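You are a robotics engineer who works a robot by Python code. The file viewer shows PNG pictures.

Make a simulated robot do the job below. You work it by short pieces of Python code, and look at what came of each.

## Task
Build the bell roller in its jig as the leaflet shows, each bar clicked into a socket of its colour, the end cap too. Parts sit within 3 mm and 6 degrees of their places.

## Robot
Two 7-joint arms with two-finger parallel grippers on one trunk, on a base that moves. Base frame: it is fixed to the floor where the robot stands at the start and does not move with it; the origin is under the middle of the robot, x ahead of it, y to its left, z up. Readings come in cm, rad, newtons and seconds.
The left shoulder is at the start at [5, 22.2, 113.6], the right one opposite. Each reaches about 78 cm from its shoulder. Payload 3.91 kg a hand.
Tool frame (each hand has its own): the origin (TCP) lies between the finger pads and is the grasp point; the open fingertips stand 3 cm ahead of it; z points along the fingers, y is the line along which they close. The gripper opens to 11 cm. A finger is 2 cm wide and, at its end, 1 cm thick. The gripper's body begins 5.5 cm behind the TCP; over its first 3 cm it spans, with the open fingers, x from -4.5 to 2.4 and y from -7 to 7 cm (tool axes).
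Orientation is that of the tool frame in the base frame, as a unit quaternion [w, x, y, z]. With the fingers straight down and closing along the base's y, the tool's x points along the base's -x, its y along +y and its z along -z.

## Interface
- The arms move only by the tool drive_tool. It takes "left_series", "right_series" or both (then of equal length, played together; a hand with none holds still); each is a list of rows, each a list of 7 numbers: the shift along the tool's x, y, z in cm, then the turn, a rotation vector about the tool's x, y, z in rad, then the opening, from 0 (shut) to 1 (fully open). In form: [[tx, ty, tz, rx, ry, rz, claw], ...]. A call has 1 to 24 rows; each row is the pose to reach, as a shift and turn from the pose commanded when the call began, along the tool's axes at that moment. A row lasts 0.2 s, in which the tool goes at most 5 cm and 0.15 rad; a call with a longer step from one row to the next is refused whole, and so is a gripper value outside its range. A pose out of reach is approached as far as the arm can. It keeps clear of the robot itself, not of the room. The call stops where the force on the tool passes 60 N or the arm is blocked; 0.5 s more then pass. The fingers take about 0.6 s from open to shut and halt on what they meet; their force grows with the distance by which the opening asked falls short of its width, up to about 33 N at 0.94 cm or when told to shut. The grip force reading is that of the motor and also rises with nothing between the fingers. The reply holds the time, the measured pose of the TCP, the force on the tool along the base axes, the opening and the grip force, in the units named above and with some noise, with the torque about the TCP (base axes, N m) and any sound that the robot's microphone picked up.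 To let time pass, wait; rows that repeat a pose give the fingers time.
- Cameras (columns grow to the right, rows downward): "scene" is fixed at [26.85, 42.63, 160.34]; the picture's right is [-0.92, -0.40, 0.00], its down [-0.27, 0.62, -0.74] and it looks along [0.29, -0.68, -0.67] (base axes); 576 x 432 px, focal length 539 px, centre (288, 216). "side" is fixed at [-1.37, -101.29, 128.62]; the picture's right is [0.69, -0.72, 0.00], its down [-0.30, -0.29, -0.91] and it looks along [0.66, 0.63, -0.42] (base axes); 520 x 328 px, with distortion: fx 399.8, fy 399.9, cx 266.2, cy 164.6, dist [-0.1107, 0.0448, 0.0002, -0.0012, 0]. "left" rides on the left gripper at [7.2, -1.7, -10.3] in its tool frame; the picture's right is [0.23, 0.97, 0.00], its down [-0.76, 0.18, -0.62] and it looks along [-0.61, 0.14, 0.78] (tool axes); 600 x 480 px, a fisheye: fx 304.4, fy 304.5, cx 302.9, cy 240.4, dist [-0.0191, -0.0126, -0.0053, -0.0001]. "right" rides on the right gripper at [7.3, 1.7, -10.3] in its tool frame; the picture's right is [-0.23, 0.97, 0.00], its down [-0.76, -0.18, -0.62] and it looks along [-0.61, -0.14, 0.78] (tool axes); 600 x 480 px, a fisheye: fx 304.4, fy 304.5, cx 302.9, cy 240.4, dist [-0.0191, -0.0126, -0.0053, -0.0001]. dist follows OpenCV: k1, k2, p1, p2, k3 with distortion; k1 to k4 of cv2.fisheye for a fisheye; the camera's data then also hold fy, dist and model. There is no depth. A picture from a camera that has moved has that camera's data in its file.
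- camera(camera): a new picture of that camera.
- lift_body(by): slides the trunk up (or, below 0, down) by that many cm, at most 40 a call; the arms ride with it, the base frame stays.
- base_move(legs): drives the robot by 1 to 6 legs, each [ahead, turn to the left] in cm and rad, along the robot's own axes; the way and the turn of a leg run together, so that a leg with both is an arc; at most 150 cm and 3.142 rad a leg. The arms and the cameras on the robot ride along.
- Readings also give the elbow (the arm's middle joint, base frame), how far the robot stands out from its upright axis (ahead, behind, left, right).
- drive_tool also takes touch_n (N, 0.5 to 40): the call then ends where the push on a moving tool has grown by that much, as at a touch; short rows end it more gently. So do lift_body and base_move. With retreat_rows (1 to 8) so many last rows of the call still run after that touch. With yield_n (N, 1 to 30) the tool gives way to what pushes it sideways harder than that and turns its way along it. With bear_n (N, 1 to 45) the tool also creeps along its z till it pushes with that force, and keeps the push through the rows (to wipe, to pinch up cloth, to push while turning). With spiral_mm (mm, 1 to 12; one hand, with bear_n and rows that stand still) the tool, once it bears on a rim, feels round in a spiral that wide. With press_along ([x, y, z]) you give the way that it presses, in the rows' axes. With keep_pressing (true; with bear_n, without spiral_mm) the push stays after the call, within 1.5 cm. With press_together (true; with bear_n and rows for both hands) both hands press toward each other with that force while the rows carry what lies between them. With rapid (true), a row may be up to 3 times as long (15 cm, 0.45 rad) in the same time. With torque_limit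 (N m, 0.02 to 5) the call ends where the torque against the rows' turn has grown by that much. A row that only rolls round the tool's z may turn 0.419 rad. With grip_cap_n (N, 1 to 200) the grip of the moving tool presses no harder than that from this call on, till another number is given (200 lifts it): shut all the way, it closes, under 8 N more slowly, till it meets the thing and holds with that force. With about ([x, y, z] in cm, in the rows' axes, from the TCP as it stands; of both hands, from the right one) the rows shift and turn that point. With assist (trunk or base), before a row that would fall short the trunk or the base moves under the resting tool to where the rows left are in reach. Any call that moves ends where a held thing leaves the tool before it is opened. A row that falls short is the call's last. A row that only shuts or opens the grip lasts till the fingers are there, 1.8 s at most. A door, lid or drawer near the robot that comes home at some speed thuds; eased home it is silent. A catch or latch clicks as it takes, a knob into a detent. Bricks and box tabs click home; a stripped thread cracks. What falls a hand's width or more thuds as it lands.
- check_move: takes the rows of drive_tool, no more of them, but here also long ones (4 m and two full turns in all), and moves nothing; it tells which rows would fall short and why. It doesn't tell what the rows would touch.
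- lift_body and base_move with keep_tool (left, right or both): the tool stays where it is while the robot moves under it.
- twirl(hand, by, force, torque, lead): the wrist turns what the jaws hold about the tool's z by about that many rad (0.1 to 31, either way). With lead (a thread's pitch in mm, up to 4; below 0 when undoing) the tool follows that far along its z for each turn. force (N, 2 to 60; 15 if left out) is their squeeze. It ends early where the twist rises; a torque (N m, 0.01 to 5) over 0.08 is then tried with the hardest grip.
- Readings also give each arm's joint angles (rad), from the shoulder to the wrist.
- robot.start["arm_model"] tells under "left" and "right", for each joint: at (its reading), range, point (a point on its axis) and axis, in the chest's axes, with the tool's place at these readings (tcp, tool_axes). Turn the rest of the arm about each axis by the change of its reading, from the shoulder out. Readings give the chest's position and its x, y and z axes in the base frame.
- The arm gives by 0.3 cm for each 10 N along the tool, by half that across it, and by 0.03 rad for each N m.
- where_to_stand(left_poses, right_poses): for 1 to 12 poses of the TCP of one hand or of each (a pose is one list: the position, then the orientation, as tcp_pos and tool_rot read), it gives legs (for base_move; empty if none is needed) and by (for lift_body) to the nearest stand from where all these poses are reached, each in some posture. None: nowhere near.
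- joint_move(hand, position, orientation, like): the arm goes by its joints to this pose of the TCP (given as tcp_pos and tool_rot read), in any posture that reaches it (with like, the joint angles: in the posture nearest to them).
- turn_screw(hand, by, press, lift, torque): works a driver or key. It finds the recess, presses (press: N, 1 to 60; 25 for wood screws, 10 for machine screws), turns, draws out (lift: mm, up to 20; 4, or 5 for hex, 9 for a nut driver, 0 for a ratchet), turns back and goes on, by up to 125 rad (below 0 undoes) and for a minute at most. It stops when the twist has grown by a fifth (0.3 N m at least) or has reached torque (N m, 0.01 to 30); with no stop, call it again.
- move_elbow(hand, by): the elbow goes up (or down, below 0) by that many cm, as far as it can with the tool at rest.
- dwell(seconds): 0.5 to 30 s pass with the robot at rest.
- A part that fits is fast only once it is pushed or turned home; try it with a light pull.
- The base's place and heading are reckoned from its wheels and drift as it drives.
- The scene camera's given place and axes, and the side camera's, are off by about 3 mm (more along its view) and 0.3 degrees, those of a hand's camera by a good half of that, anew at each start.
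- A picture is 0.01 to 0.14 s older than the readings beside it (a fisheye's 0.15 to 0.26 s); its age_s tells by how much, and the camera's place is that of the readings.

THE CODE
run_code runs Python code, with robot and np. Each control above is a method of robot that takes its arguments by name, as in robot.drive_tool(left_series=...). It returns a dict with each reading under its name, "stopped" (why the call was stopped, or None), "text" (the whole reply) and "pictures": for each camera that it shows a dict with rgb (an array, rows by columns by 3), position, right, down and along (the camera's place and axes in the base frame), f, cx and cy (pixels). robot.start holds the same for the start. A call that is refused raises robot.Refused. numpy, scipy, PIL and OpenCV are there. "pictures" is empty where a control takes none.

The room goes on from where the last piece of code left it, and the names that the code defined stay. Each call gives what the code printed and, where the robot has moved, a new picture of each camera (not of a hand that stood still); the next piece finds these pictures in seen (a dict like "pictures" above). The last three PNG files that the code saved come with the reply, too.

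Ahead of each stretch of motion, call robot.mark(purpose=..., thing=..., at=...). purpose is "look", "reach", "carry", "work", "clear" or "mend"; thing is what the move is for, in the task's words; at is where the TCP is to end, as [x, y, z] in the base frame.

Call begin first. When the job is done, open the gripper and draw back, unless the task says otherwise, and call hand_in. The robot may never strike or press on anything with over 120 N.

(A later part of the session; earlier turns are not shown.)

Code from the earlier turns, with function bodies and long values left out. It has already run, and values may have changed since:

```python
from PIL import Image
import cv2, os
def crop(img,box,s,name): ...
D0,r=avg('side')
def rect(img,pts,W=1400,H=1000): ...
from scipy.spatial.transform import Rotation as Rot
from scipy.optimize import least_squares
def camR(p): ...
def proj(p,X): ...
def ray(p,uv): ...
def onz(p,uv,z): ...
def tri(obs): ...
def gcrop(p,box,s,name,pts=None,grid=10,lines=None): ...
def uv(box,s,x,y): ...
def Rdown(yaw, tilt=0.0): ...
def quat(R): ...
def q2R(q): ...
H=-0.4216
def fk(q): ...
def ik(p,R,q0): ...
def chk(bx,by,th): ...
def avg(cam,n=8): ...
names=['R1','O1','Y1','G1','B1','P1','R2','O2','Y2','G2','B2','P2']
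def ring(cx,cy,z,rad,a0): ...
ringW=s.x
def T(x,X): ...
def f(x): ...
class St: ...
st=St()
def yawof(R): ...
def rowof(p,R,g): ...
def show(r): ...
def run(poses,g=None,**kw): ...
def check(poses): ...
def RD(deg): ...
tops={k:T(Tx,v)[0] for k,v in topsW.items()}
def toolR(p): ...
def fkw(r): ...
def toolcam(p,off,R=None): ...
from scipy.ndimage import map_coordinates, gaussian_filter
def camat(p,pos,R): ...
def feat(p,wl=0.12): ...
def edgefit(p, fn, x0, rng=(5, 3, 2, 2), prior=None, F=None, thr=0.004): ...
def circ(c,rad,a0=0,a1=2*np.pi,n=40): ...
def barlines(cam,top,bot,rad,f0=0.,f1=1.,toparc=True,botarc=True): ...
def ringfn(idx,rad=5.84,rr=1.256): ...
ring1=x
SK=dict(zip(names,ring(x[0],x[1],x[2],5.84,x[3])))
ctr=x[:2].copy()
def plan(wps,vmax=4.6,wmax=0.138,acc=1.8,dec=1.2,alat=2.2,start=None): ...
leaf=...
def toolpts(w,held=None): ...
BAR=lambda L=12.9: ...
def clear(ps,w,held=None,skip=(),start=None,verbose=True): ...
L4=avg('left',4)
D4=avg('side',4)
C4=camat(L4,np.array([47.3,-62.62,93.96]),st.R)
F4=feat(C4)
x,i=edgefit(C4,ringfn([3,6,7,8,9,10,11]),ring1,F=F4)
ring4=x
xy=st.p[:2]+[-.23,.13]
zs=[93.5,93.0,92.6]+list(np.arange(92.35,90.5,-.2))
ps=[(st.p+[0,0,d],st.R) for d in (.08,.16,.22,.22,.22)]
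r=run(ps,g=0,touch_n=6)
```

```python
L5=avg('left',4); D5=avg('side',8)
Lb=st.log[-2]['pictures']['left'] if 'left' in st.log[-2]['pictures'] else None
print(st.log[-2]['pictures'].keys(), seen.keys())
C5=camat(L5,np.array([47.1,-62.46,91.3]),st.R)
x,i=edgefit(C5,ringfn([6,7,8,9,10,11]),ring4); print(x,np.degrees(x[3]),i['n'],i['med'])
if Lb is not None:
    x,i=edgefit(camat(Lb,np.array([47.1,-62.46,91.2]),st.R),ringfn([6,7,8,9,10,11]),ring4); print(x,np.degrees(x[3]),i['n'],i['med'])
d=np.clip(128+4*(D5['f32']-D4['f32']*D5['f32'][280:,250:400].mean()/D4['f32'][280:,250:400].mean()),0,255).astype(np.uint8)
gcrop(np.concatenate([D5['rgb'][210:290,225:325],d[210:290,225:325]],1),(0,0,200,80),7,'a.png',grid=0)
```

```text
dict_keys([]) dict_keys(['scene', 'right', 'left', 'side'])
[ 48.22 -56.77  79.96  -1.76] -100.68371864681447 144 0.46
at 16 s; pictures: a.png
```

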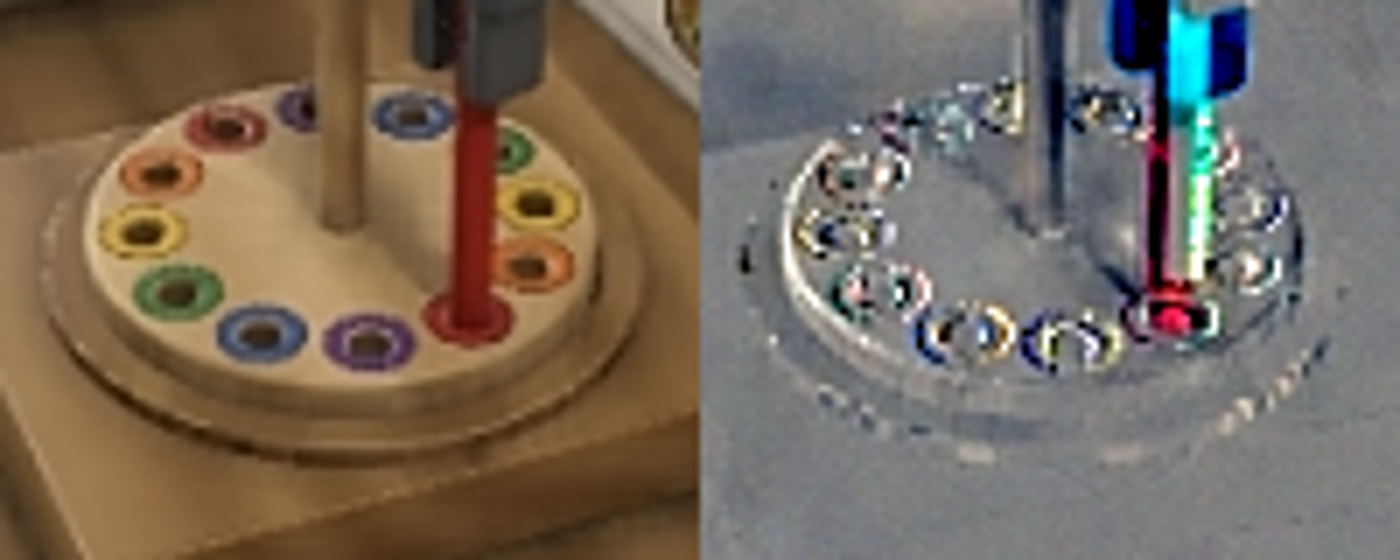

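```python
st.ztop=91.3; GO=.22; ZG=88.5
inrack={k:v[:2].copy() for k,v in tops.items() if k!='fR'}; placed={'R1':np.array([47.12,-62.5])}
def pickpath(k,yaw,start,skip):
    a,Ra=start; b=tops[k][:2]+[-.1,-.03]; Rb=RD(yaw); best=None
    for h in (96,97.5,99,101):
        for h2 in (95,97,99):
            ps=plan([(np.r_[a[:2],h],Ra,(h-94.2,5)),(np.r_[b,h2],Rb,(6,h2-92.2)),(np.r_[b,ZG],Rb,0)],start=start)
            mid=[q for q in ps if q[0][2]>94.4 or np.linalg.norm(q[0][:2]-a[:2])>1]
            c=clear(mid[1:-3],GO*11,start=mid[0],verbose=False)
            if c>=1.5: return ps
    print('no path'); return ps
def release_and_pick(k,yaw,sock,thing,dz=-.17,go=True):
    a=st.p+[0,0,dz]; s=(a,st.R); ps=pickpath(k,yaw,s,sock)
    c=clear(ps,GO*11,start=s,skip=(k,sock))
    if not go or c<.6: return ps
    robot.mark(purpose="clear",thing=st.thing,at=list(a))
    run([s,s],g=[0,GO])
    robot.mark(purpose="reach",thing=thing,at=list(ps[-1][0])); st.thing=thing
    r=run(ps+[ps[-1]],g=[GO]*len(ps)+[0]); inrack.pop(k)
    return r
st.thing='red bar'
r=release_and_pick('bO',5,'R1','orange bar')
```

```text
no path
rows 18 clear [('bP', (0.9, 18)), ('bY', (1.1, 18)), ('post', (1.7, 1)), ('fG', (2.7, 18)), ('fP', (3.1, 18))]
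t 17.0 stop: None pos [46.99, -62.53, 91.28] err [-0.03 -0.07  0.03] rot err mrad [-2.17 -1.82  0.28] yaw -10.0 F [0.2, 0.3, 0.3] M [0.01, 0.02, 0.0] w 2.36 gf 0.0
   >> left joints allow a turn about the tool's z of: [1.571, -4.363]
t 21.5 stop: None pos [84.07, -36.68, 88.49] err [ 0.03 -0.06 -0.01] rot err mrad [ 0.    0.   -3.23] yaw 4.8 F [-0.7, 0.5, 0.3] M [0.05, 0.01, 0.0] w 1.07 gf 32.9
   >> left joints allow a turn about the tool's z of: [1.047, -4.887]
at 22 s; pictures: scene, left, side
```

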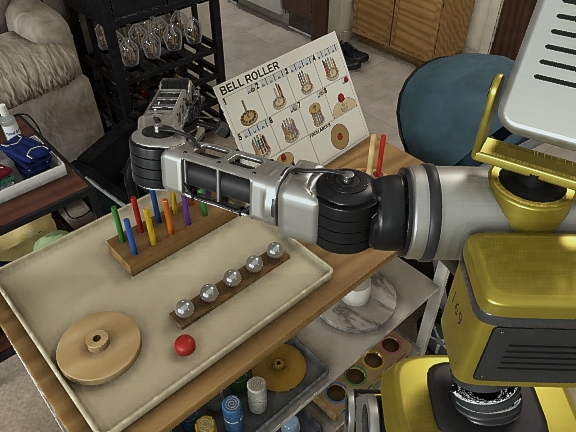

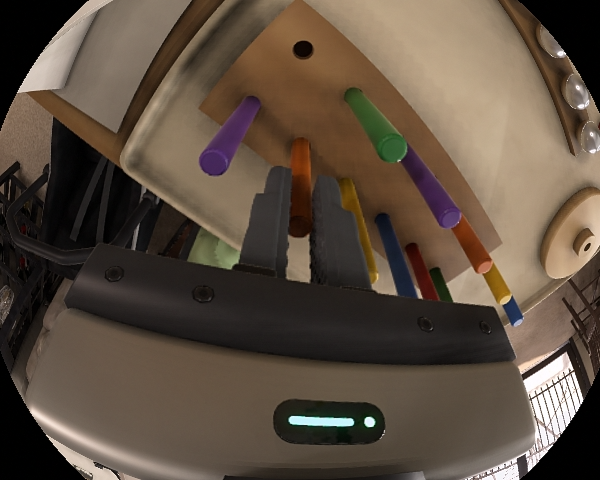

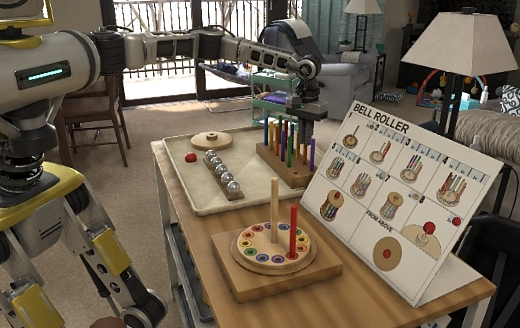

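```python
U_=np.array([np.cos(H),np.sin(H)]); V_=np.array([-U_[1],U_[0]])
def plen(ps,a): 
    X=np.array([a]+[p for p,_ in ps]); return np.linalg.norm(np.diff(X,axis=0),axis=1).sum()
def dense(ps,a):
    X=np.array([a]+[p for p,_ in ps]); return np.concatenate([np.linspace(X[i],X[i+1],8) for i in range(len(X)-1)])
def pickpath(k,yaw,start,skip):
    a,Ra=start; b=tops[k][:2]+[-.1,-.03]; Rb=RD(yaw); out=[]
    cend=min(clear([(np.r_[b,ZG],Rb)],GO*11,start=(np.r_[b,ZG+4],Rb),skip=(k,skip),verbose=False),clear([(a+[0,0,4],Ra)],GO*11,start=start,skip=(k,skip),verbose=False))
    for h in (97,98.5,100,101.5):
        for h2 in (95.5,97.5,99.5):
            ps=plan([(np.r_[a[:2],h],Ra,(h-94.0,5)),(np.r_[b,h2],Rb,(6,h2-92.2)),(np.r_[b,ZG],Rb,0)],start=start)
            X=dense(ps,a); da=np.linalg.norm(X[:,:2]-a[:2],axis=1); db=np.linalg.norm(X[:,:2]-b,axis=1)
            if ((da>.25)&(da<4)&(X[:,2]<94.8)).any() or ((db>.2)&(db<4)&(X[:,2]<92.2)).any(): continue
            far=[q for q in ps if np.linalg.norm(q[0][:2]-a[:2])>1 and np.linalg.norm(q[0][:2]-b)>1]
            if clear(far[1:],GO*11,start=far[0],verbose=False)<1.5: continue
            if clear(ps,GO*11,start=start,skip=(k,skip),verbose=False)>=min(1.3,cend-.15): out.append((plen(ps,a),ps))
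    if not out: raise RuntimeError('no path')
    return min(out,key=lambda o:o[0])[1]
ZH=93.5
def carrypath(sock,yaw,zc=95.0):
    a=st.p.copy(); y0=np.degrees(yawof(st.R)); b=SK[sock][:2]+st.off; ph=np.arctan2(*(b-ctr)[::-1])
    obs=np.array(list(inrack.values())+list(placed.values())+[ctr]); out=[]
    v1s=[None]+[a[:2]-U_*5.5+V_*d for d in np.arange(-7,3,1.125)]+[a[:2]-U_*3]
    pol=lambda rad,an:ctr+rad*np.array([np.cos(an),np.sin(an)])
    v2s=[[]]+[[pol(rad,ph+d)] for rad in (9,10.5) for d in (-.9,-.6,-.3,0,.3,.6,.9)]+[[pol(rad,ph+d2),pol(9.5,ph+d)] for rad in (10,12) for d in (-.3,0) for d2 in (-1.6,-1.2,-.9)]+[[pol(3.1,ph+d)] for d in (-1.4,-1,-.6,.6,1,1.4)]
    cand=[]
    for v1 in v1s:
        for v2 in v2s:
            pts=[a[:2]]+([] if v1 is None else [v1])+v2+[b]
            X=np.concatenate([np.linspace(pts[i],pts[i+1],30) for i in range(len(pts)-1)])
            if np.linalg.norm(X[:,None]-obs[None],axis=2).min()<2.15: continue
            cand.append((np.linalg.norm(np.diff(pts,axis=0),axis=1).sum()+1.0*len(pts),pts))
    cand.sort(key=lambda c:c[0])
    for Lc,pts in cand[:60]:
        s=np.r_[0,np.cumsum(np.linalg.norm(np.diff(pts,axis=0),axis=1))]; s/=s[-1]
        w=[(np.r_[a[:2],zc],st.R,(2.8,3))]+[(np.r_[p,zc-.5*f],RD(y0+(yaw-y0)*f),5) for p,f in zip(pts[1:-1],s[1:-1])]+[(np.r_[b,ZH],RD(yaw),0)]
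        ps=plan(w)
        if len(ps)>24: continue
        X=dense(ps,a)
        if ((np.linalg.norm(X[:,:2]-a[:2],axis=1)>.1)&(X[:,2]<92.1)).any(): continue
        if clear(ps[2:],1.1,BAR(12.4),start=ps[1],verbose=False)>=1.2: return ps
    raise RuntimeError('no carry path')
def carry(sock,yaw):
    ps=carrypath(sock,yaw); clear(ps,1.1,BAR(12.4)); print(np.array([p[:2] for p,_ in ps]).round(0).tolist())
    robot.mark(purpose="carry",thing=st.thing,at=list(np.r_[ps[-1][0][:2],91.3]))
    return run(ps,g=0)
MOFF=np.array([7.2,-1.54,-10.3])
st.off=np.array([-.1,.05]); st.ring=ring4.copy(); SK=dict(zip(names,ring(*ring4[:3],5.84,ring4[3]))); ctr=ring4[:2].copy()
r=carry('O1',5)
```

```text
rows 15 clear [('bP', (1.4, 1)), ('R1', (1.4, 15)), ('bY', (1.6, 1)), ('post', (2.1, 14)), ('fG', (2.7, 1))]
[[84.0, -37.0], [84.0, -37.0], [83.0, -37.0], [81.0, -38.0], [78.0, -40.0], [74.0, -42.0], [71.0, -45.0], [67.0, -48.0], [64.0, -51.0], [60.0, -54.0], [57.0, -57.0], [54.0, -59.0], [52.0, -61.0], [50.0, -62.0], [50.0, -62.0]]
t 25.0 stop: None pos [49.97, -62.34, 93.4] err [-0.02 -0.06 -0.1 ] rot err mrad [ 0.    0.   -3.23] yaw 4.8 F [-0.2, 0.0, 0.6] M [-0.01, 0.0, 0.01] w 1.07 gf 33.2
   >> left joints allow a turn about the tool's z of: [1.745, -4.189]
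at 25 s; pictures: scene, left, side
```

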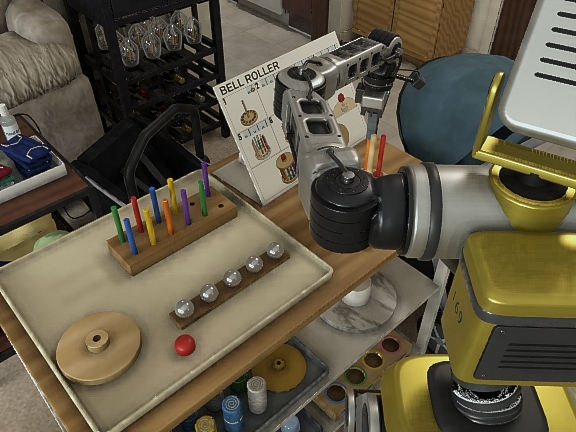

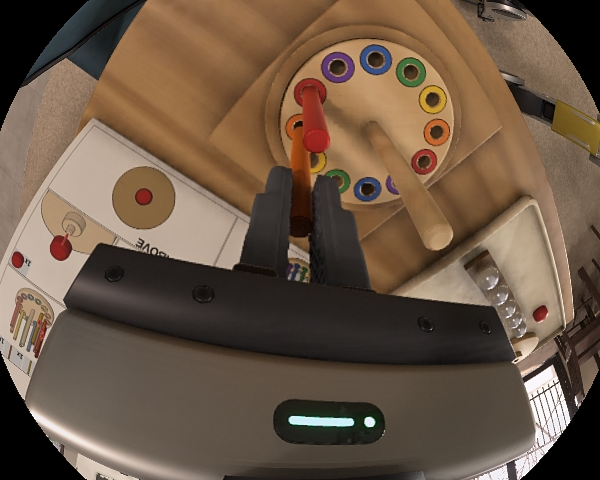

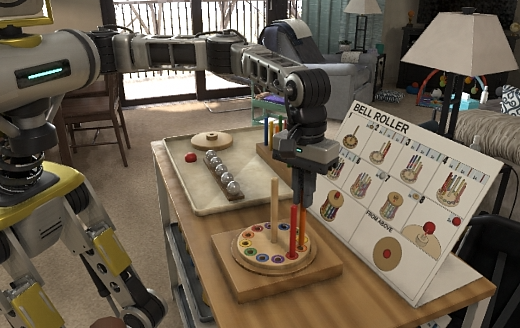

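```python
def hullmask(M,p,X):
    U=proj(p,X); cv2.fillConvexPoly(M,cv2.convexHull(np.round(U).astype(np.int32)),1)
def cylmask(M,p,c,z0,z1,rad):
    zs=np.linspace(z0,z1,5)
    for a,b in zip(zs[:-1],zs[1:]): hullmask(M,p,np.r_[circ([*c,a],rad,n=12),circ([*c,b],rad,n=12)])
def handmask(C,pos,R,w):
    M=np.zeros(C['rgb'].shape[:2],np.uint8)
    for s in (-1,1):
        hullmask(M,C,np.array([(x,s*(w/2+y),z) for x in (-1,1) for y,z in ((0,3),(1.1,3),(0,-5.5),(1.1,-5.5))])@R.T+pos)
        hullmask(M,C,np.array([(x,s*(w/2+y),z) for x in (-1,1) for y,z in ((0,1.2),(1.7,1.2),(0,-5.5),(2.2,-5.5))])@R.T+pos)
    cv2.fillPoly(M,[np.array([[0,235],[97,240],[300,277],[500,300],[599,300],[599,479],[0,479]])],1)
    return M
def edgefit(p,fn,x0,rng=(5,3,2,2),prior=None,F=None,thr=0.004,mask=None):
    if F is None: F=feat(p)
    x0=np.array(x0,float); x=x0.copy()
    for w in rng:
        Ls=[proj(p,L) for L in fn(x)]
        U=np.concatenate(Ls); Tn=np.concatenate([np.gradient(L,axis=0) for L in Ls]); Tn/=np.linalg.norm(Tn,axis=1,keepdims=True)
        N=np.stack([-Tn[:,1],Tn[:,0]],1); t=np.arange(-w-1,w+1.01,.25)
        C=U[:,None]+N[:,None]*t[None,:,None]
        V=np.stack([map_coordinates(F[...,c],[C[...,1],C[...,0]],order=1,mode='nearest') for c in range(F.shape[2])],-1)
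        G=np.linalg.norm(V[:,8:]-V[:,:-8],axis=2)/2; tt=t[4:-4]
        j=np.argmax(G*np.exp(-.5*(tt/(1.5*w))**2),1); gm=G[np.arange(len(j)),j]
        Wt=np.clip(G-0.7*gm[:,None],0,None)*(np.abs(tt[None]-tt[j][:,None])<=1.5); d=(Wt*tt).sum(1)/(Wt.sum(1)+1e-12)
        ok=(gm>thr)&(j>0)&(j<len(tt)-1); E=U+N*d[:,None]
        if mask is not None: ok&=map_coordinates(mask,[U[:,1],U[:,0]],order=0,mode='constant',cval=1)==0
        def res(y):
            e=((np.concatenate([proj(p,L) for L in fn(y)])-E)*N).sum(1)[ok]
            return e if prior is None else np.r_[e,(y-x0)*prior]
        s=least_squares(res,x,loss='cauchy',f_scale=.5); x=s.x
    e=s.fun[:ok.sum()]
    return x,dict(n=int(ok.sum()),N=len(ok),med=round(float(np.median(np.abs(e))),2),E=E[ok],lines=[proj(p,L) for L in fn(x)])
ZS=79.95; st.views=[]
def measure(sock,name='a.png',img=None):
    p=avg('left',3) if img is None else img; C=camat(p,st.p,st.R); F=feat(C); K=np.ones((7,7),np.uint8)
    M=handmask(C,st.p,st.R,1.1)
    for c in placed.values(): cylmask(M,C,c,ZS,91.3,.58)
    cylmask(M,C,ctr,ZS,94.2,.68); M0=cv2.dilate(M,np.ones((5,5),np.uint8)); M1=M.copy()
    cylmask(M1,C,st.p[:2],st.p[2]-12.4,st.p[2],.58); M1=cv2.dilate(M1,K)
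    def tf(x,X): return (X-[x[0],x[1],x[2]])@Rot.from_rotvec([x[4],x[5],0]).as_matrix().T+[x[0],x[1],x[2]]
    fn=lambda x:[tf(x,circ(c,x[6],n=30)) for c in ring(x[0],x[1],x[2],5.84,x[3])]
    x,i=edgefit(C,fn,np.r_[st.ring[:2],ZS,st.ring[3],0,0,1.24],F=F,mask=M1,prior=np.array([0,0,1,0,30,30,10]))
    P=tf(x,ring(x[0],x[1],x[2],5.84,x[3])); s=onz(C,proj(C,P[names.index(sock)])[0],ZS); c=onz(C,proj(C,x[:3])[0],ZS)
    print('ring',x[:3],'ang %.2f'%np.degrees(x[3]),'tilt',x[4:6]*1000,'rr %.3f'%x[6],i['n'],i['med'],'ctr',c[:2],'sock',s[:2])
    zt=st.p[2]
    fb=lambda y:barlines(C['position'],[y[0],y[1],zt],[y[2],y[3],zt-12.35],y[4],f0=.36,toparc=False)+[circ([y[0],y[1],zt],y[4],yawof(st.R)-.9,yawof(st.R)+.9,10)]
    M0[215:245,292:310]=0
    y,j=edgefit(C,fb,[*st.p[:2],*st.p[:2],.55],F=F,mask=M0,prior=np.array([2,2,0,0,30]),rng=(3,2,1.5),thr=.002)
    tip=y[2:4]; print('bar top(tool)',(st.R.T@np.r_[y[:2]-st.p[:2],0])[:2],'tip(tool)',(st.R.T@np.r_[tip-st.p[:2],0])[:2],'r %.2f'%y[4],j['n'],j['med'])
    d=s[:2]-tip; print('corr',d,'sock-tcp',s[:2]-st.p[:2])
    st.m=dict(d=d,s=s,tip=tip,ring=x,c=c,sock=sock); st.views.append((sock,C,st.p.copy(),st.R.copy(),st.m))
    box=(270,95,335,175); Z=7
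    gcrop(C,box,Z,'t1.png',grid=0,lines=[j['lines'][k] for k in range(len(j['lines']))]+[i['lines'][names.index(sock)]]); gcrop(C,box,Z,'t2.png',grid=0)
    im=np.concatenate([np.array(Image.open('t1.png')),np.array(Image.open('t2.png'))],1); os.remove('t1.png'); os.remove('t2.png'); Image.fromarray(im).save(name)
    return d
d=measure('O1')
```

```text
ring [ 48.08 -56.78  79.94] ang -100.35 tilt [0.7  5.87] rr 1.231 258 0.34 ctr [ 48.08 -56.79] sock [ 50.03 -62.29]
bar top(tool) [-0.12 -0.02] tip(tool) [-0.04 -0.03] r 0.55 41 0.2
corr [-0.    0.03] sock-tcp [ 0.04 -0.  ]
at 25 s; pictures: a.png
```

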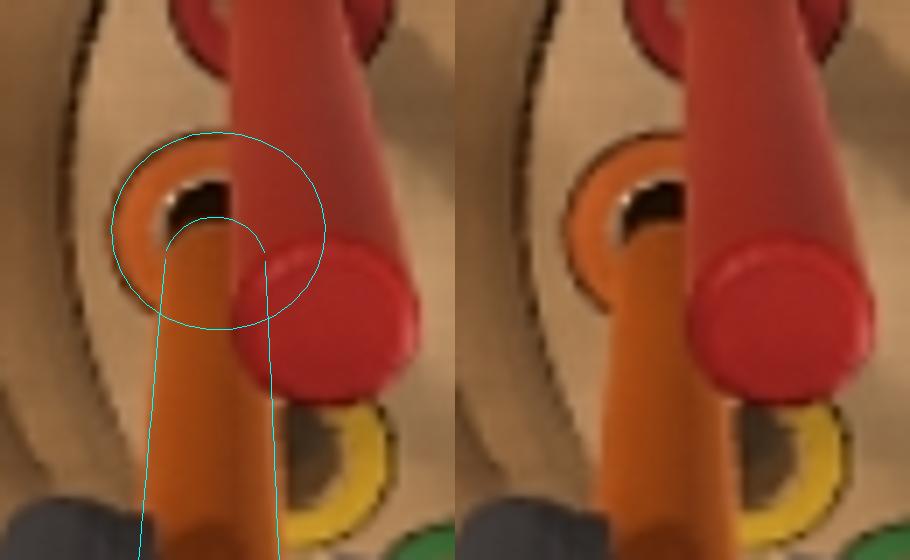

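```python
def insert(d=None):
    d=st.m['d'] if d is None else d; xy=st.p[:2]+d; sock=st.m['sock']
    assert np.linalg.norm(d)<.6
    zs=[93.0,92.55,92.2,91.9,91.6,91.35,91.15,90.95,90.75,90.55]
    robot.mark(purpose="work",thing=st.thing,at=list(np.r_[xy,91.25]))
    r=run([(np.r_[xy,z],st.R) for z in zs],g=0,touch_n=12)
    if r['stopped']: st.p[2]=r['left_tcp_pos'][2]
    if 'snap' not in r['text'] and 'click' not in r['text'] or r['left_tcp_pos'][2]>91.55: print('NOT SEATED'); return False
    up=.13+.03*max(r['left_force'][2],0)
    r=run([(st.p+[0,0,d],st.R) for d in (up*.5,up,up,up)],g=0,touch_n=r['left_force'][2]+5)
    if r['left_force'][2]>-.7: print('NO HOLD?'); return False
    placed[sock]=st.m['s'][:2].copy(); st.ring=np.r_[st.m['c'][:2],ZS,st.m['ring'][3]]
    return True
def nextbar(k,yawp,sock,yaw,thing):
    global SK,ctr
    r=release_and_pick(k,yawp,st.m['sock'],thing,dz=-.13)
    assert .9<r['left_gripper_width']<1.25 and not r['stopped']
    ctr=st.ring[:2].copy(); SK=dict(zip(names,ring(*st.ring[:3],5.84,st.ring[3]))); st.off=np.array([-.03,0])
    r=carry(sock,yaw); assert not r['stopped']
    return measure(sock)
def show(r):
    R=q2R(r['left_tool_rot'])
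    print('t',r['t'],'STOP' if r['stopped'] else '','pos',r['left_tcp_pos'],'err',np.array(r['left_tcp_pos'])-st.p,'rot',np.round(1000*Rot.from_matrix(R@st.R.T).as_rotvec()),'F',r['left_force'],'M',r['left_moment'],'w',r['left_gripper_width'],'gf',r['left_grip_force'])
    std=('t:','left_','right_','trunk','robot x','stands','chest','left joints')
    for l in r['text'].split('\n'):
        if not l.startswith(std): print('   >>',l[:150])
if insert(): nextbar('bY',25,'Y1',25,'yellow bar')
```

```text
t 27.6 STOP pos [50.04, -62.29, 91.31] err [ 0.05 -0.03  0.76] rot [-2. -2. -3.] F [0.7, 1.0, 1.3] M [-0.01, -0.02, 0.04] w 1.07 gf 33.8
   >> heard: snap
   >> stopped in row 10 (left hand): the force on the tool changed by as much as was asked; the commanded pose now lies on the row's line, as far along as t
t 28.6  pos [50.08, -62.09, 91.35] err [ 0.09  0.17 -0.13] rot [ 0. -4. -1.] F [0.1, -0.5, -1.6] M [-0.04, -0.01, 0.05] w 1.07 gf 33.1
rows 17 clear [('post', (1.6, 1)), ('R1', (1.7, 2)), ('fP', (1.8, 17)), ('bB', (2.0, 17)), ('fO', (3.2, 17))]
t 29.4  pos [50.1, -62.11, 91.3] err [ 0.11  0.15 -0.05] rot [-2. -4. -3.] F [-1.0, 0.8, 0.8] M [0.0, 0.0, 0.0] w 2.46 gf 0.0
t 33.6  pos [85.91, -32.34, 88.5] err [0.03 0.18 0.  ] rot [ 0. -2. -5.] F [0.4, -0.4, 0.0] M [-0.04, -0.01, -0.01] w 1.09 gf 33.4
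rows 15 clear [('O1', (1.4, 15)), ('fG', (1.5, 5)), ('bB', (2.0, 1)), ('fP', (2.1, 1)), ('post', (2.5, 15))]
[[86.0, -33.0], [86.0, -33.0], [85.0, -33.0], [84.0, -34.0], [80.0, -37.0], [77.0, -40.0], [73.0, -43.0], [70.0, -46.0], [67.0, -49.0], [63.0, -52.0], [60.0, -55.0], [56.0, -57.0], [54.0, -59.0], [53.0, -60.0], [52.0, -61.0]]
t 36.9  pos [52.6, -60.57, 93.37] err [ 0.1  -0.   -0.13] rot [ 2. -2. -5.] F [-0.9, 0.8, -0.5] M [-0.02, 0.01, 0.01] w 1.09 gf 33.2
ring [ 47.82 -57.23  80.19] ang -100.28 tilt [-2.94  1.85] rr 1.235 268 0.37 ctr [ 47.83 -57.16] sock [ 52.33 -60.97]
bar top(tool) [-0.11  0.02] tip(tool) [ 0.74 -0.16] r 0.55 22 0.19
corr [0.44 0.05] sock-tcp [-0.16 -0.4 ]
at 37 s; pictures: scene, left, side, a.png
```

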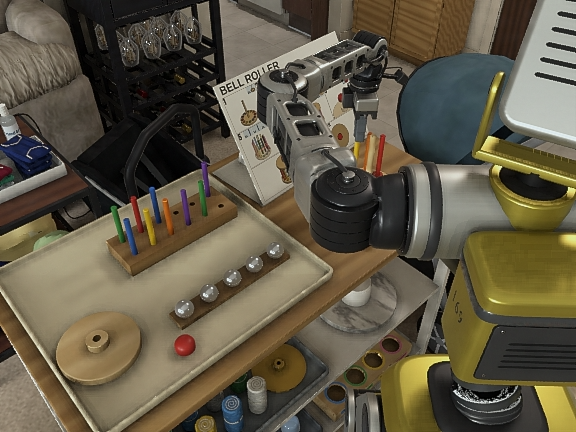

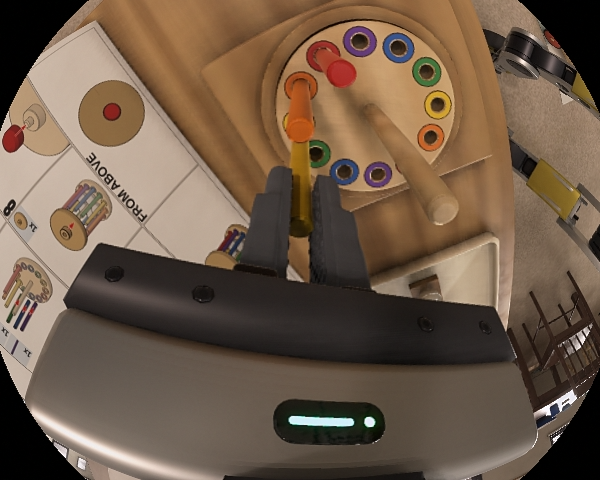

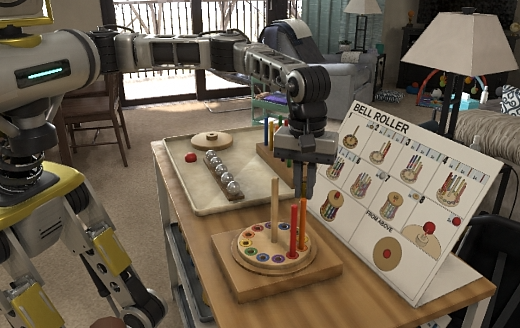

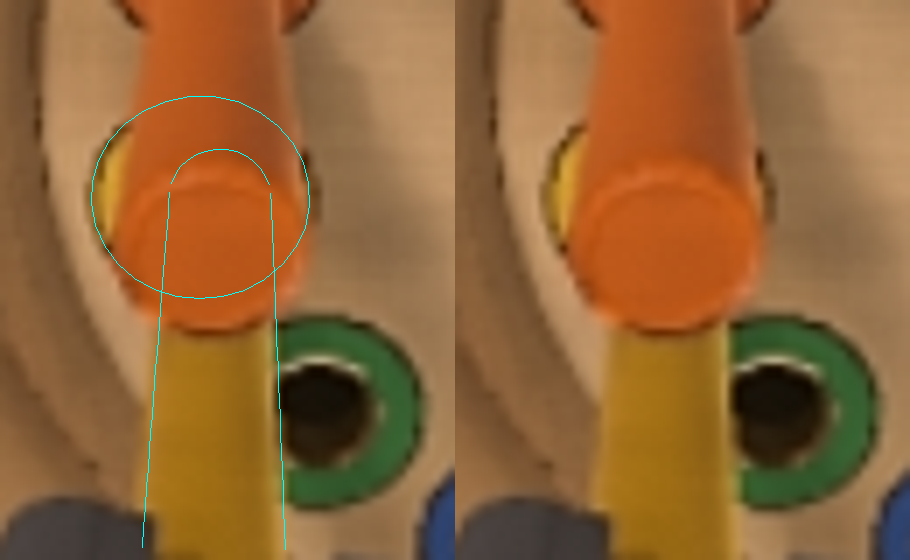

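```python
D6=avg('side',8)
def sidering(D,verbose=True):
    M=np.zeros(D['rgb'].shape[:2],np.uint8); RWd=ring(*ringW)
    for k in list(placed)+[st.m['sock']]: cylmask(M,D,RWd[names.index(k)][:2],79.9,93,.7)
    cylmask(M,D,ringW[:2],79.9,94,.8); M=cv2.dilate(M,np.ones((3,3),np.uint8))
    x,i=edgefit(D,lambda x:[circ(c,1.24,n=30) for c in ring(x[0],x[1],79.94,5.84,x[2])],[ringW[0],ringW[1],ringW[4]],mask=M,rng=(2,1.5,1.5))
    if verbose: print('side ring',x[:2],np.degrees(x[2]),i['n'],i['med'])
    return x
for D in (D0,D4,D5,D6): sidering(D)
for s_,C,p_,R_,m in st.views:
    pass
Lc=seen['left']; print('reported cam - model',Lc['position']-(st.p+st.R@np.array([7.2,-1.7,-10.3])),Rot.from_matrix(toolR(Lc)@st.R.T).as_rotvec()*1000)
print(fkw(st.r)[0]-st.p,Rot.from_matrix(fkw(st.r)[1]@st.R.T).as_rotvec()*1000)
gcrop(D6,(225,165,330,290),8,'a.png')
```

```text
side ring [ 48.97 -55.59] -99.8370603694206 210 0.28
side ring [ 48.98 -55.6 ] -99.92906991231307 205 0.29
side ring [ 48.91 -55.53] -99.99645951330777 211 0.28
side ring [ 49.03 -55.56] -99.90284007614582 209 0.25
reported cam - model [ 0.15 -0.06  0.06] [-2.06 -3.25 -2.33]
[-0.01 -0.16 -0.03] [-0.13 -4.01 -4.19]
at 37 s; pictures: a.png
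```

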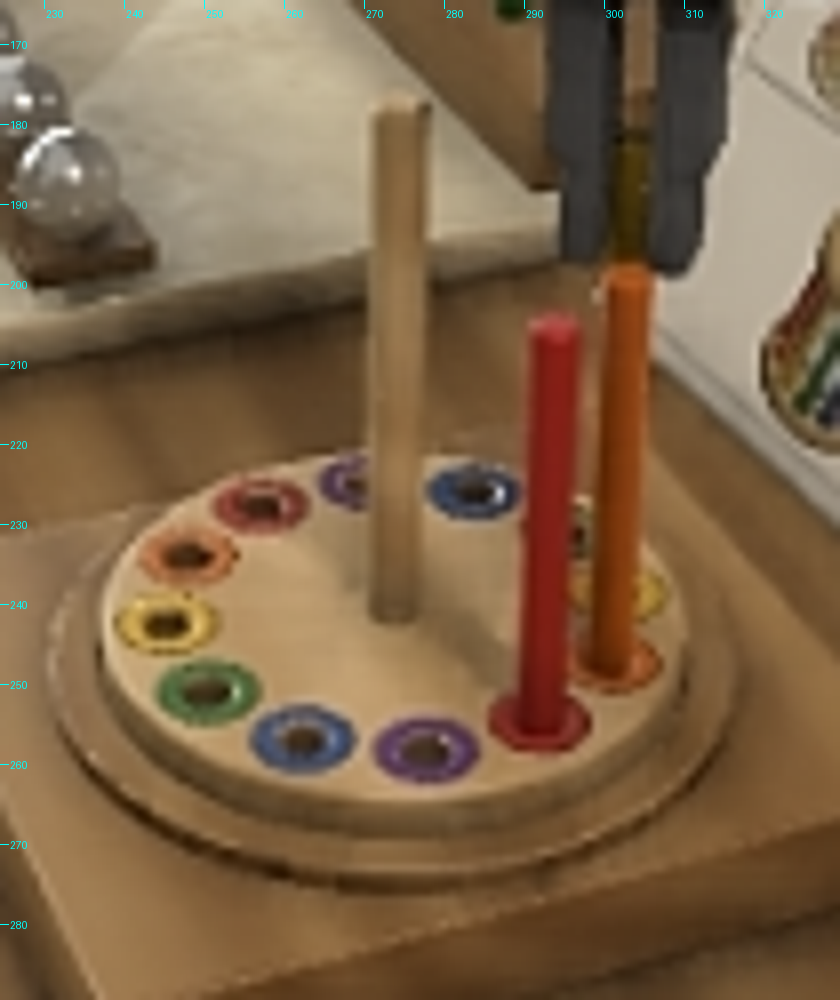

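```python
d=measure('Y1')
import time
p1=robot.camera(camera='left'); p2=robot.camera(camera='left')
print(p1['pictures']['left']['age_s'],p2['pictures']['left']['age_s'],np.abs(p1['pictures']['left']['rgb'].astype(float)-p2['pictures']['left']['rgb']).mean())
```

```text
ring [ 47.82 -57.24  80.2 ] ang -100.27 tilt [-2.86  2.91] rr 1.235 268 0.38 ctr [ 47.83 -57.15] sock [ 52.33 -60.97]
bar top(tool) [-0.11  0.02] tip(tool) [ 0.73 -0.16] r 0.55 22 0.19
corr [0.43 0.04] sock-tcp [-0.16 -0.4 ]
0.242 0.242 10.841616898148148
at 37 s; pictures: a.png
```

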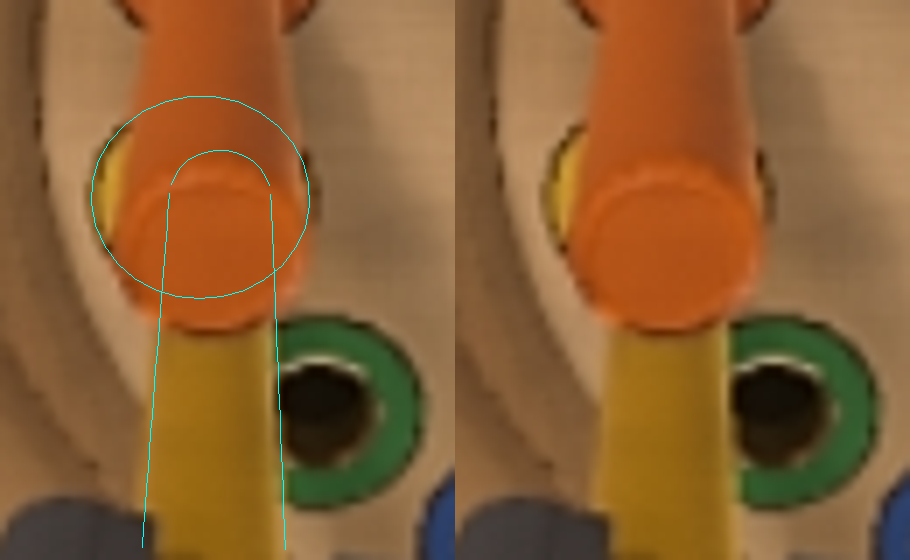

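```python
s_,C,p_,R_,m=st.views[-1]
x=m['ring']
gcrop(C,(265,10,475,235),5,'a.png',lines=[proj(C,circ(c,1.235)) for c in ring(x[0],x[1],x[2],5.84,x[3])],grid=0)
S6=avg('scene',10); RWd=ring(*ringW)
gcrop(S6,(335,105,405,190),10,'b.png',lines=[proj(S6,[[*RWd[i][:2],z] for z in (80,91.3 if i<2 else 93)]) for i in (0,1,2)])
gcrop(D6,(275,170,325,265),10,'c.png',lines=[proj(D6,[[*RWd[i][:2],z] for z in (80,91.3 if i<2 else 93)]) for i in (0,1,2)])
```

```text
at 37 s; pictures: a.png, b.png, c.png
```

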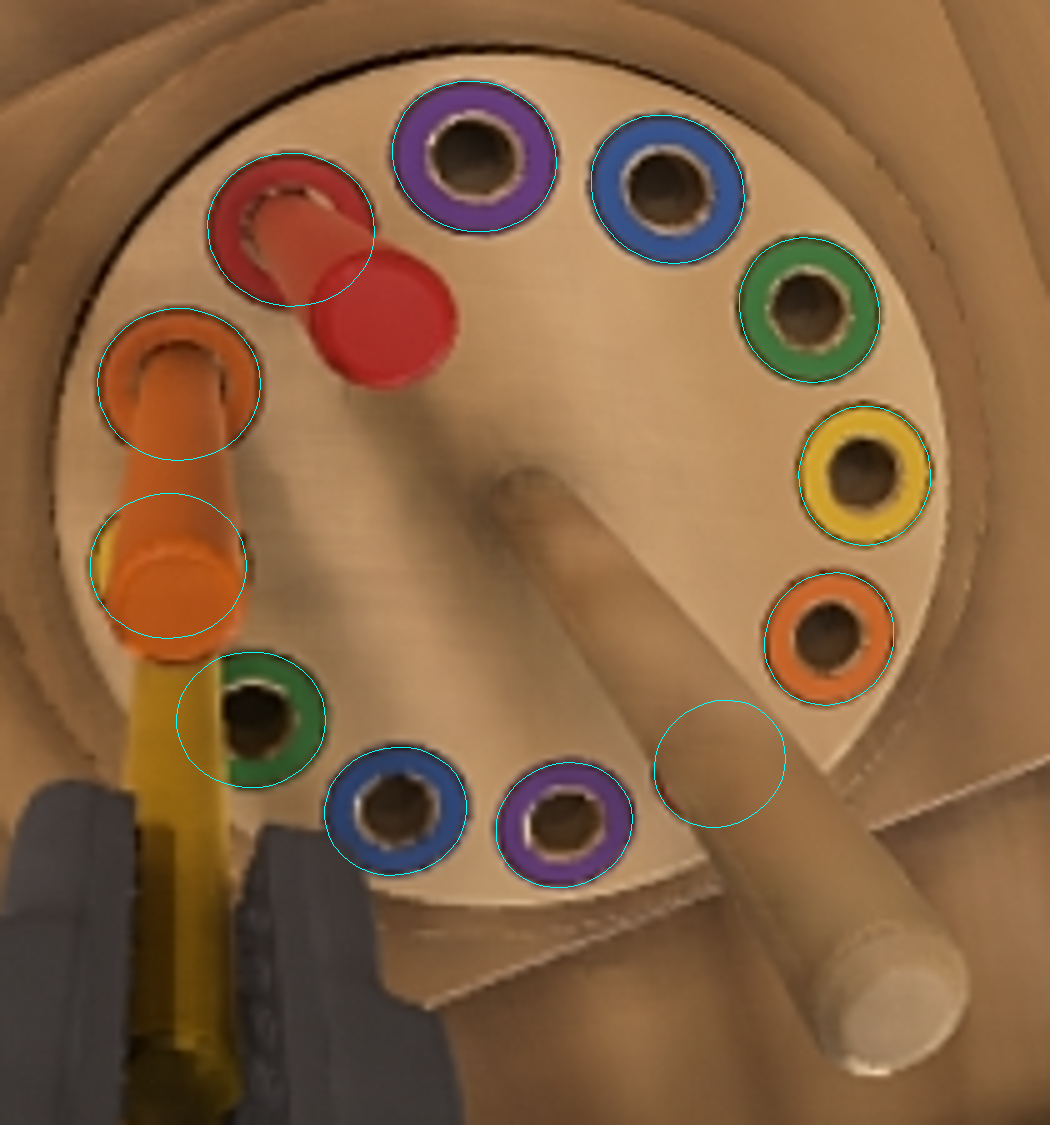

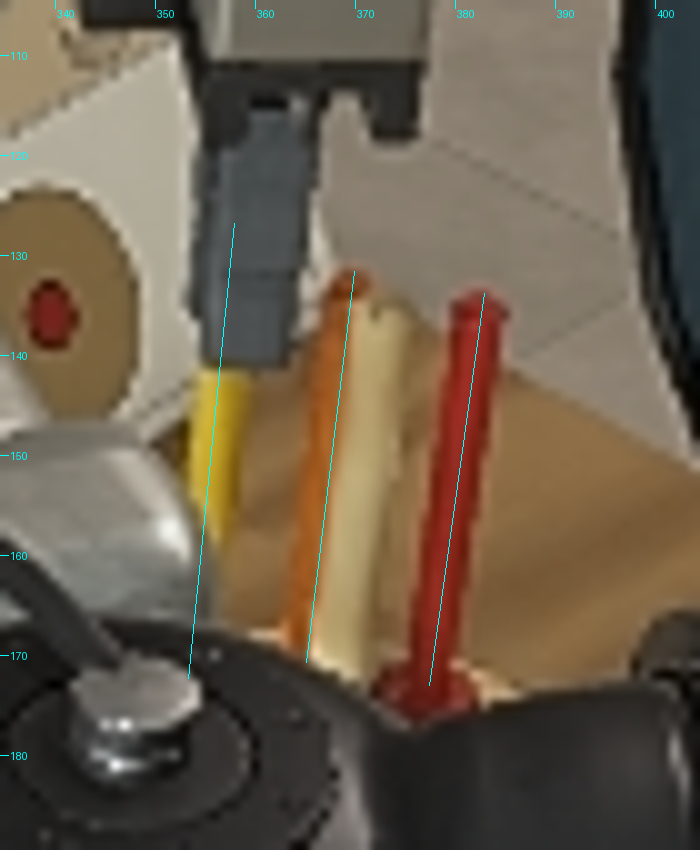

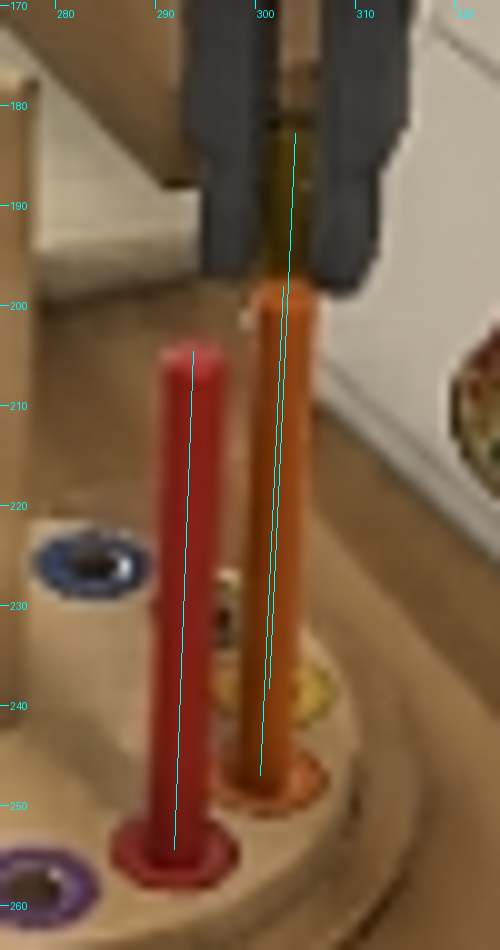

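```python
r=robot.dwell(seconds=.5); show(r)
d=measure('Y1')
```

```text
t 37.4  pos [52.64, -60.55, 93.39] err [ 0.14  0.02 -0.11] rot [-1. -4. -7.] F [0.2, 0.4, -0.4] M [0.01, -0.03, -0.01] w 1.09 gf 32.2
ring [ 48.22 -56.82  80.15] ang -100.30 tilt [-0.27  0.46] rr 1.236 257 0.38 ctr [ 48.23 -56.75] sock [ 52.72 -60.56]
bar top(tool) [-0.12  0.01] tip(tool) [ 1.23 -0.22] r 0.55 20 0.19
corr [1.24 0.73] sock-tcp [0.23 0.01]
at 37 s; pictures: scene, side, a.png
```

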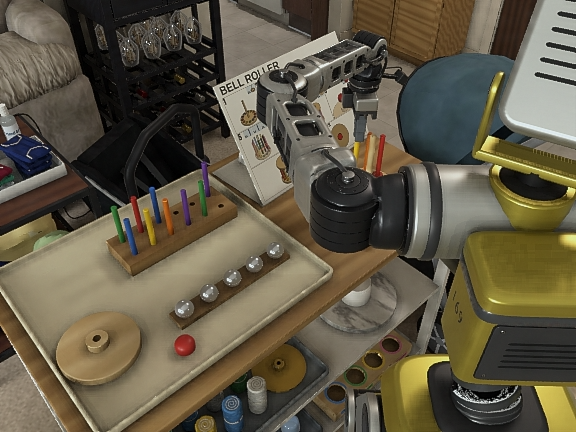

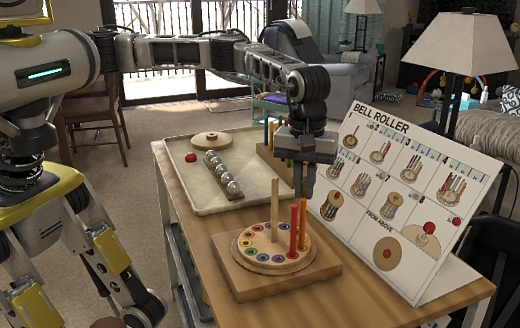

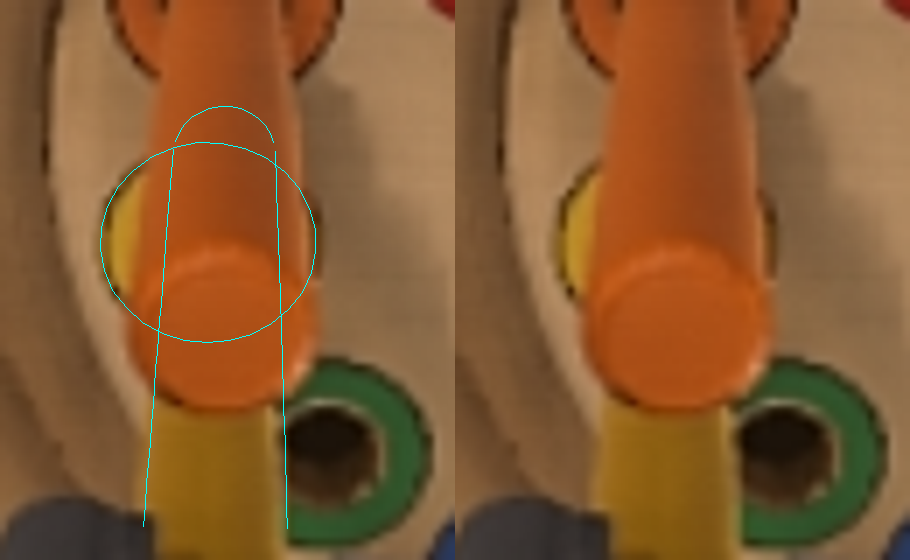

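```python
def carry(sock,yaw):
    global ZH
    ZH=94.1; ps=carrypath(sock,yaw); p,R=ps[-1]; ps=ps+[(p-[0,0,.4],R),(p-[0,0,.6],R)]
    clear(ps,1.1,BAR(12.4)); print(np.array([p[:2] for p,_ in ps]).round(0).astype(int).tolist())
    robot.mark(purpose="carry",thing=st.thing,at=list(np.r_[ps[-1][0][:2],91.3]))
    return run(ps,g=0)
def nextbar(k,yawp,sock,yaw,thing):
    global SK,ctr
    r=release_and_pick(k,yawp,st.m['sock'],thing,dz=-.13)
    assert .9<r['left_gripper_width']<1.25 and not r['stopped']
    ctr=st.ring[:2].copy(); SK=dict(zip(names,ring(*st.ring[:3],5.84,st.ring[3]))); st.off=-(RD(yaw)@[-.05,-.02,0])[:2]
    r=carry(sock,yaw); assert not r['stopped']
    return measure(sock)
if insert(np.array([.17,0.])): nextbar('fG',55,'G1',78,'green bar')
```

```text
t 40.2 STOP pos [52.7, -60.51, 91.17] err [0.03 0.06 0.62] rot [-1. -4. -7.] F [-0.8, 0.0, 1.9] M [-0.03, -0.02, 0.0] w 1.09 gf 33.0
   >> heard: snap
   >> stopped in row 10 (left hand): the force on the tool changed by as much as was asked; the commanded pose now lies on the row's line, as far along as t
t 41.2  pos [52.74, -60.5, 91.18] err [ 0.07  0.07 -0.18] rot [-2. -0. -3.] F [-0.2, -0.6, -2.5] M [-0.09, 0.02, 0.03] w 1.09 gf 33.2
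rows 15 clear [('O1', (1.7, 2)), ('post', (1.9, 1)), ('fP', (2.9, 13)), ('bP', (3.2, 15)), ('R1', (4.3, 1))]
t 41.9  pos [52.75, -60.51, 91.21] err [ 0.08  0.06 -0.02] rot [-2. -0. -3.] F [0.0, -0.2, 0.1] M [0.0, 0.02, 0.0] w 2.47 gf 0.0
t 45.8  pos [79.66, -34.47, 88.61] err [ 0.14 -0.05  0.11] rot [-4. -2. -1.] F [0.7, -0.1, -0.8] M [-0.03, -0.02, -0.02] w 1.09 gf 32.8
rows 15 clear [('Y1', (1.4, 15)), ('post', (2.6, 15)), ('fP', (2.9, 2)), ('bP', (3.8, 1)), ('O1', (3.8, 15))]
[[80, -34], [80, -34], [79, -35], [77, -37], [74, -39], [71, -42], [67, -45], [64, -48], [61, -52], [58, -54], [56, -56], [54, -57], [54, -58], [54, -58], [54, -58]]
t 49.1  pos [54.07, -57.88, 93.57] err [ 0.12 -0.04  0.07] rot [ 3. -0. -9.] F [0.5, 0.2, 0.5] M [0.01, -0.01, 0.03] w 1.09 gf 32.8
ring [ 48.29 -56.96  79.77] ang -99.70 tilt [-14.54  -3.41] rr 1.251 176 0.33 ctr [ 48.34 -57.03] sock [ 54.05 -57.99]
bar top(tool) [0.07 0.01] tip(tool) [ 0.03 -0.05] r 0.55 64 0.26
corr [ 0.06 -0.12] sock-tcp [ 0.1  -0.15]
at 49 s; pictures: scene, left, side, a.png
```

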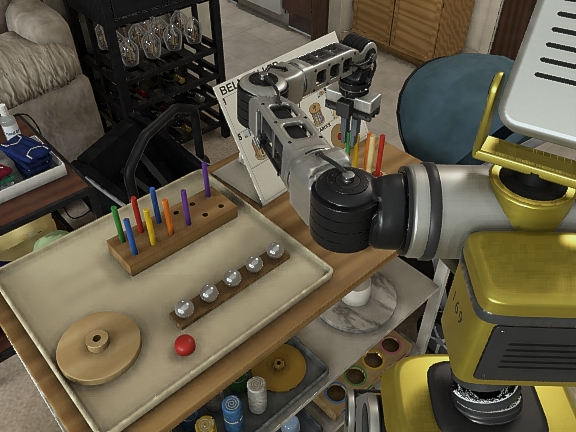

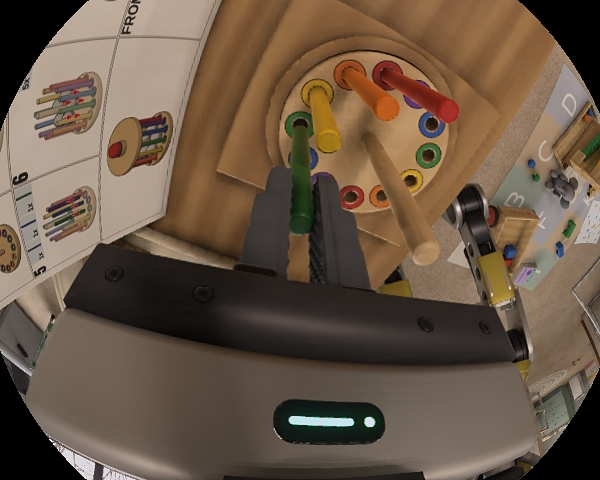

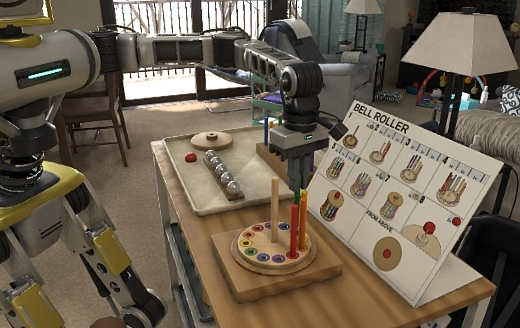

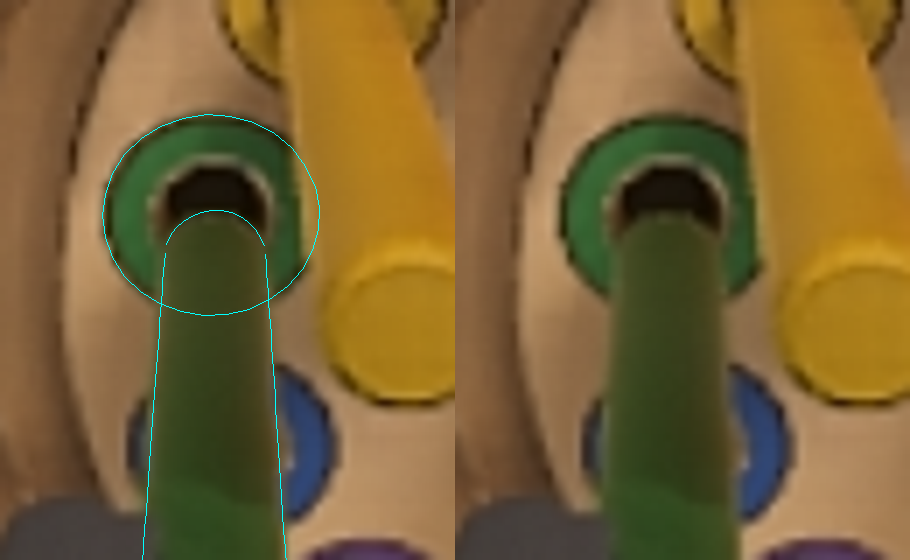

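```python
Lg=avg('left',10); C=camat(Lg,st.p,st.R)
W_,H_=1400,1000
gx,gy=np.meshgrid(np.arange(W_)/W_,np.arange(H_)/H_)
X=(leaf[0][None,None]*((1-gx)*(1-gy))[...,None]+leaf[1]*(gx*(1-gy))[...,None]+leaf[2]*(gx*gy)[...,None]+leaf[3]*((1-gx)*gy)[...,None]).reshape(-1,3)
def leafview(C):
    U=proj(C,X).reshape(H_,W_,2).astype(np.float32)
    return cv2.remap(C['rgb'],U[...,0],U[...,1],cv2.INTER_CUBIC)
Image.fromarray(leafview(C)).save('a.png')
Image.fromarray(Lg['rgb'][55:150,0:110]).resize((1100,950),Image.BICUBIC).rotate(-90,expand=True).save('b.png')
```

```text
at 49 s; pictures: a.png, b.png
```

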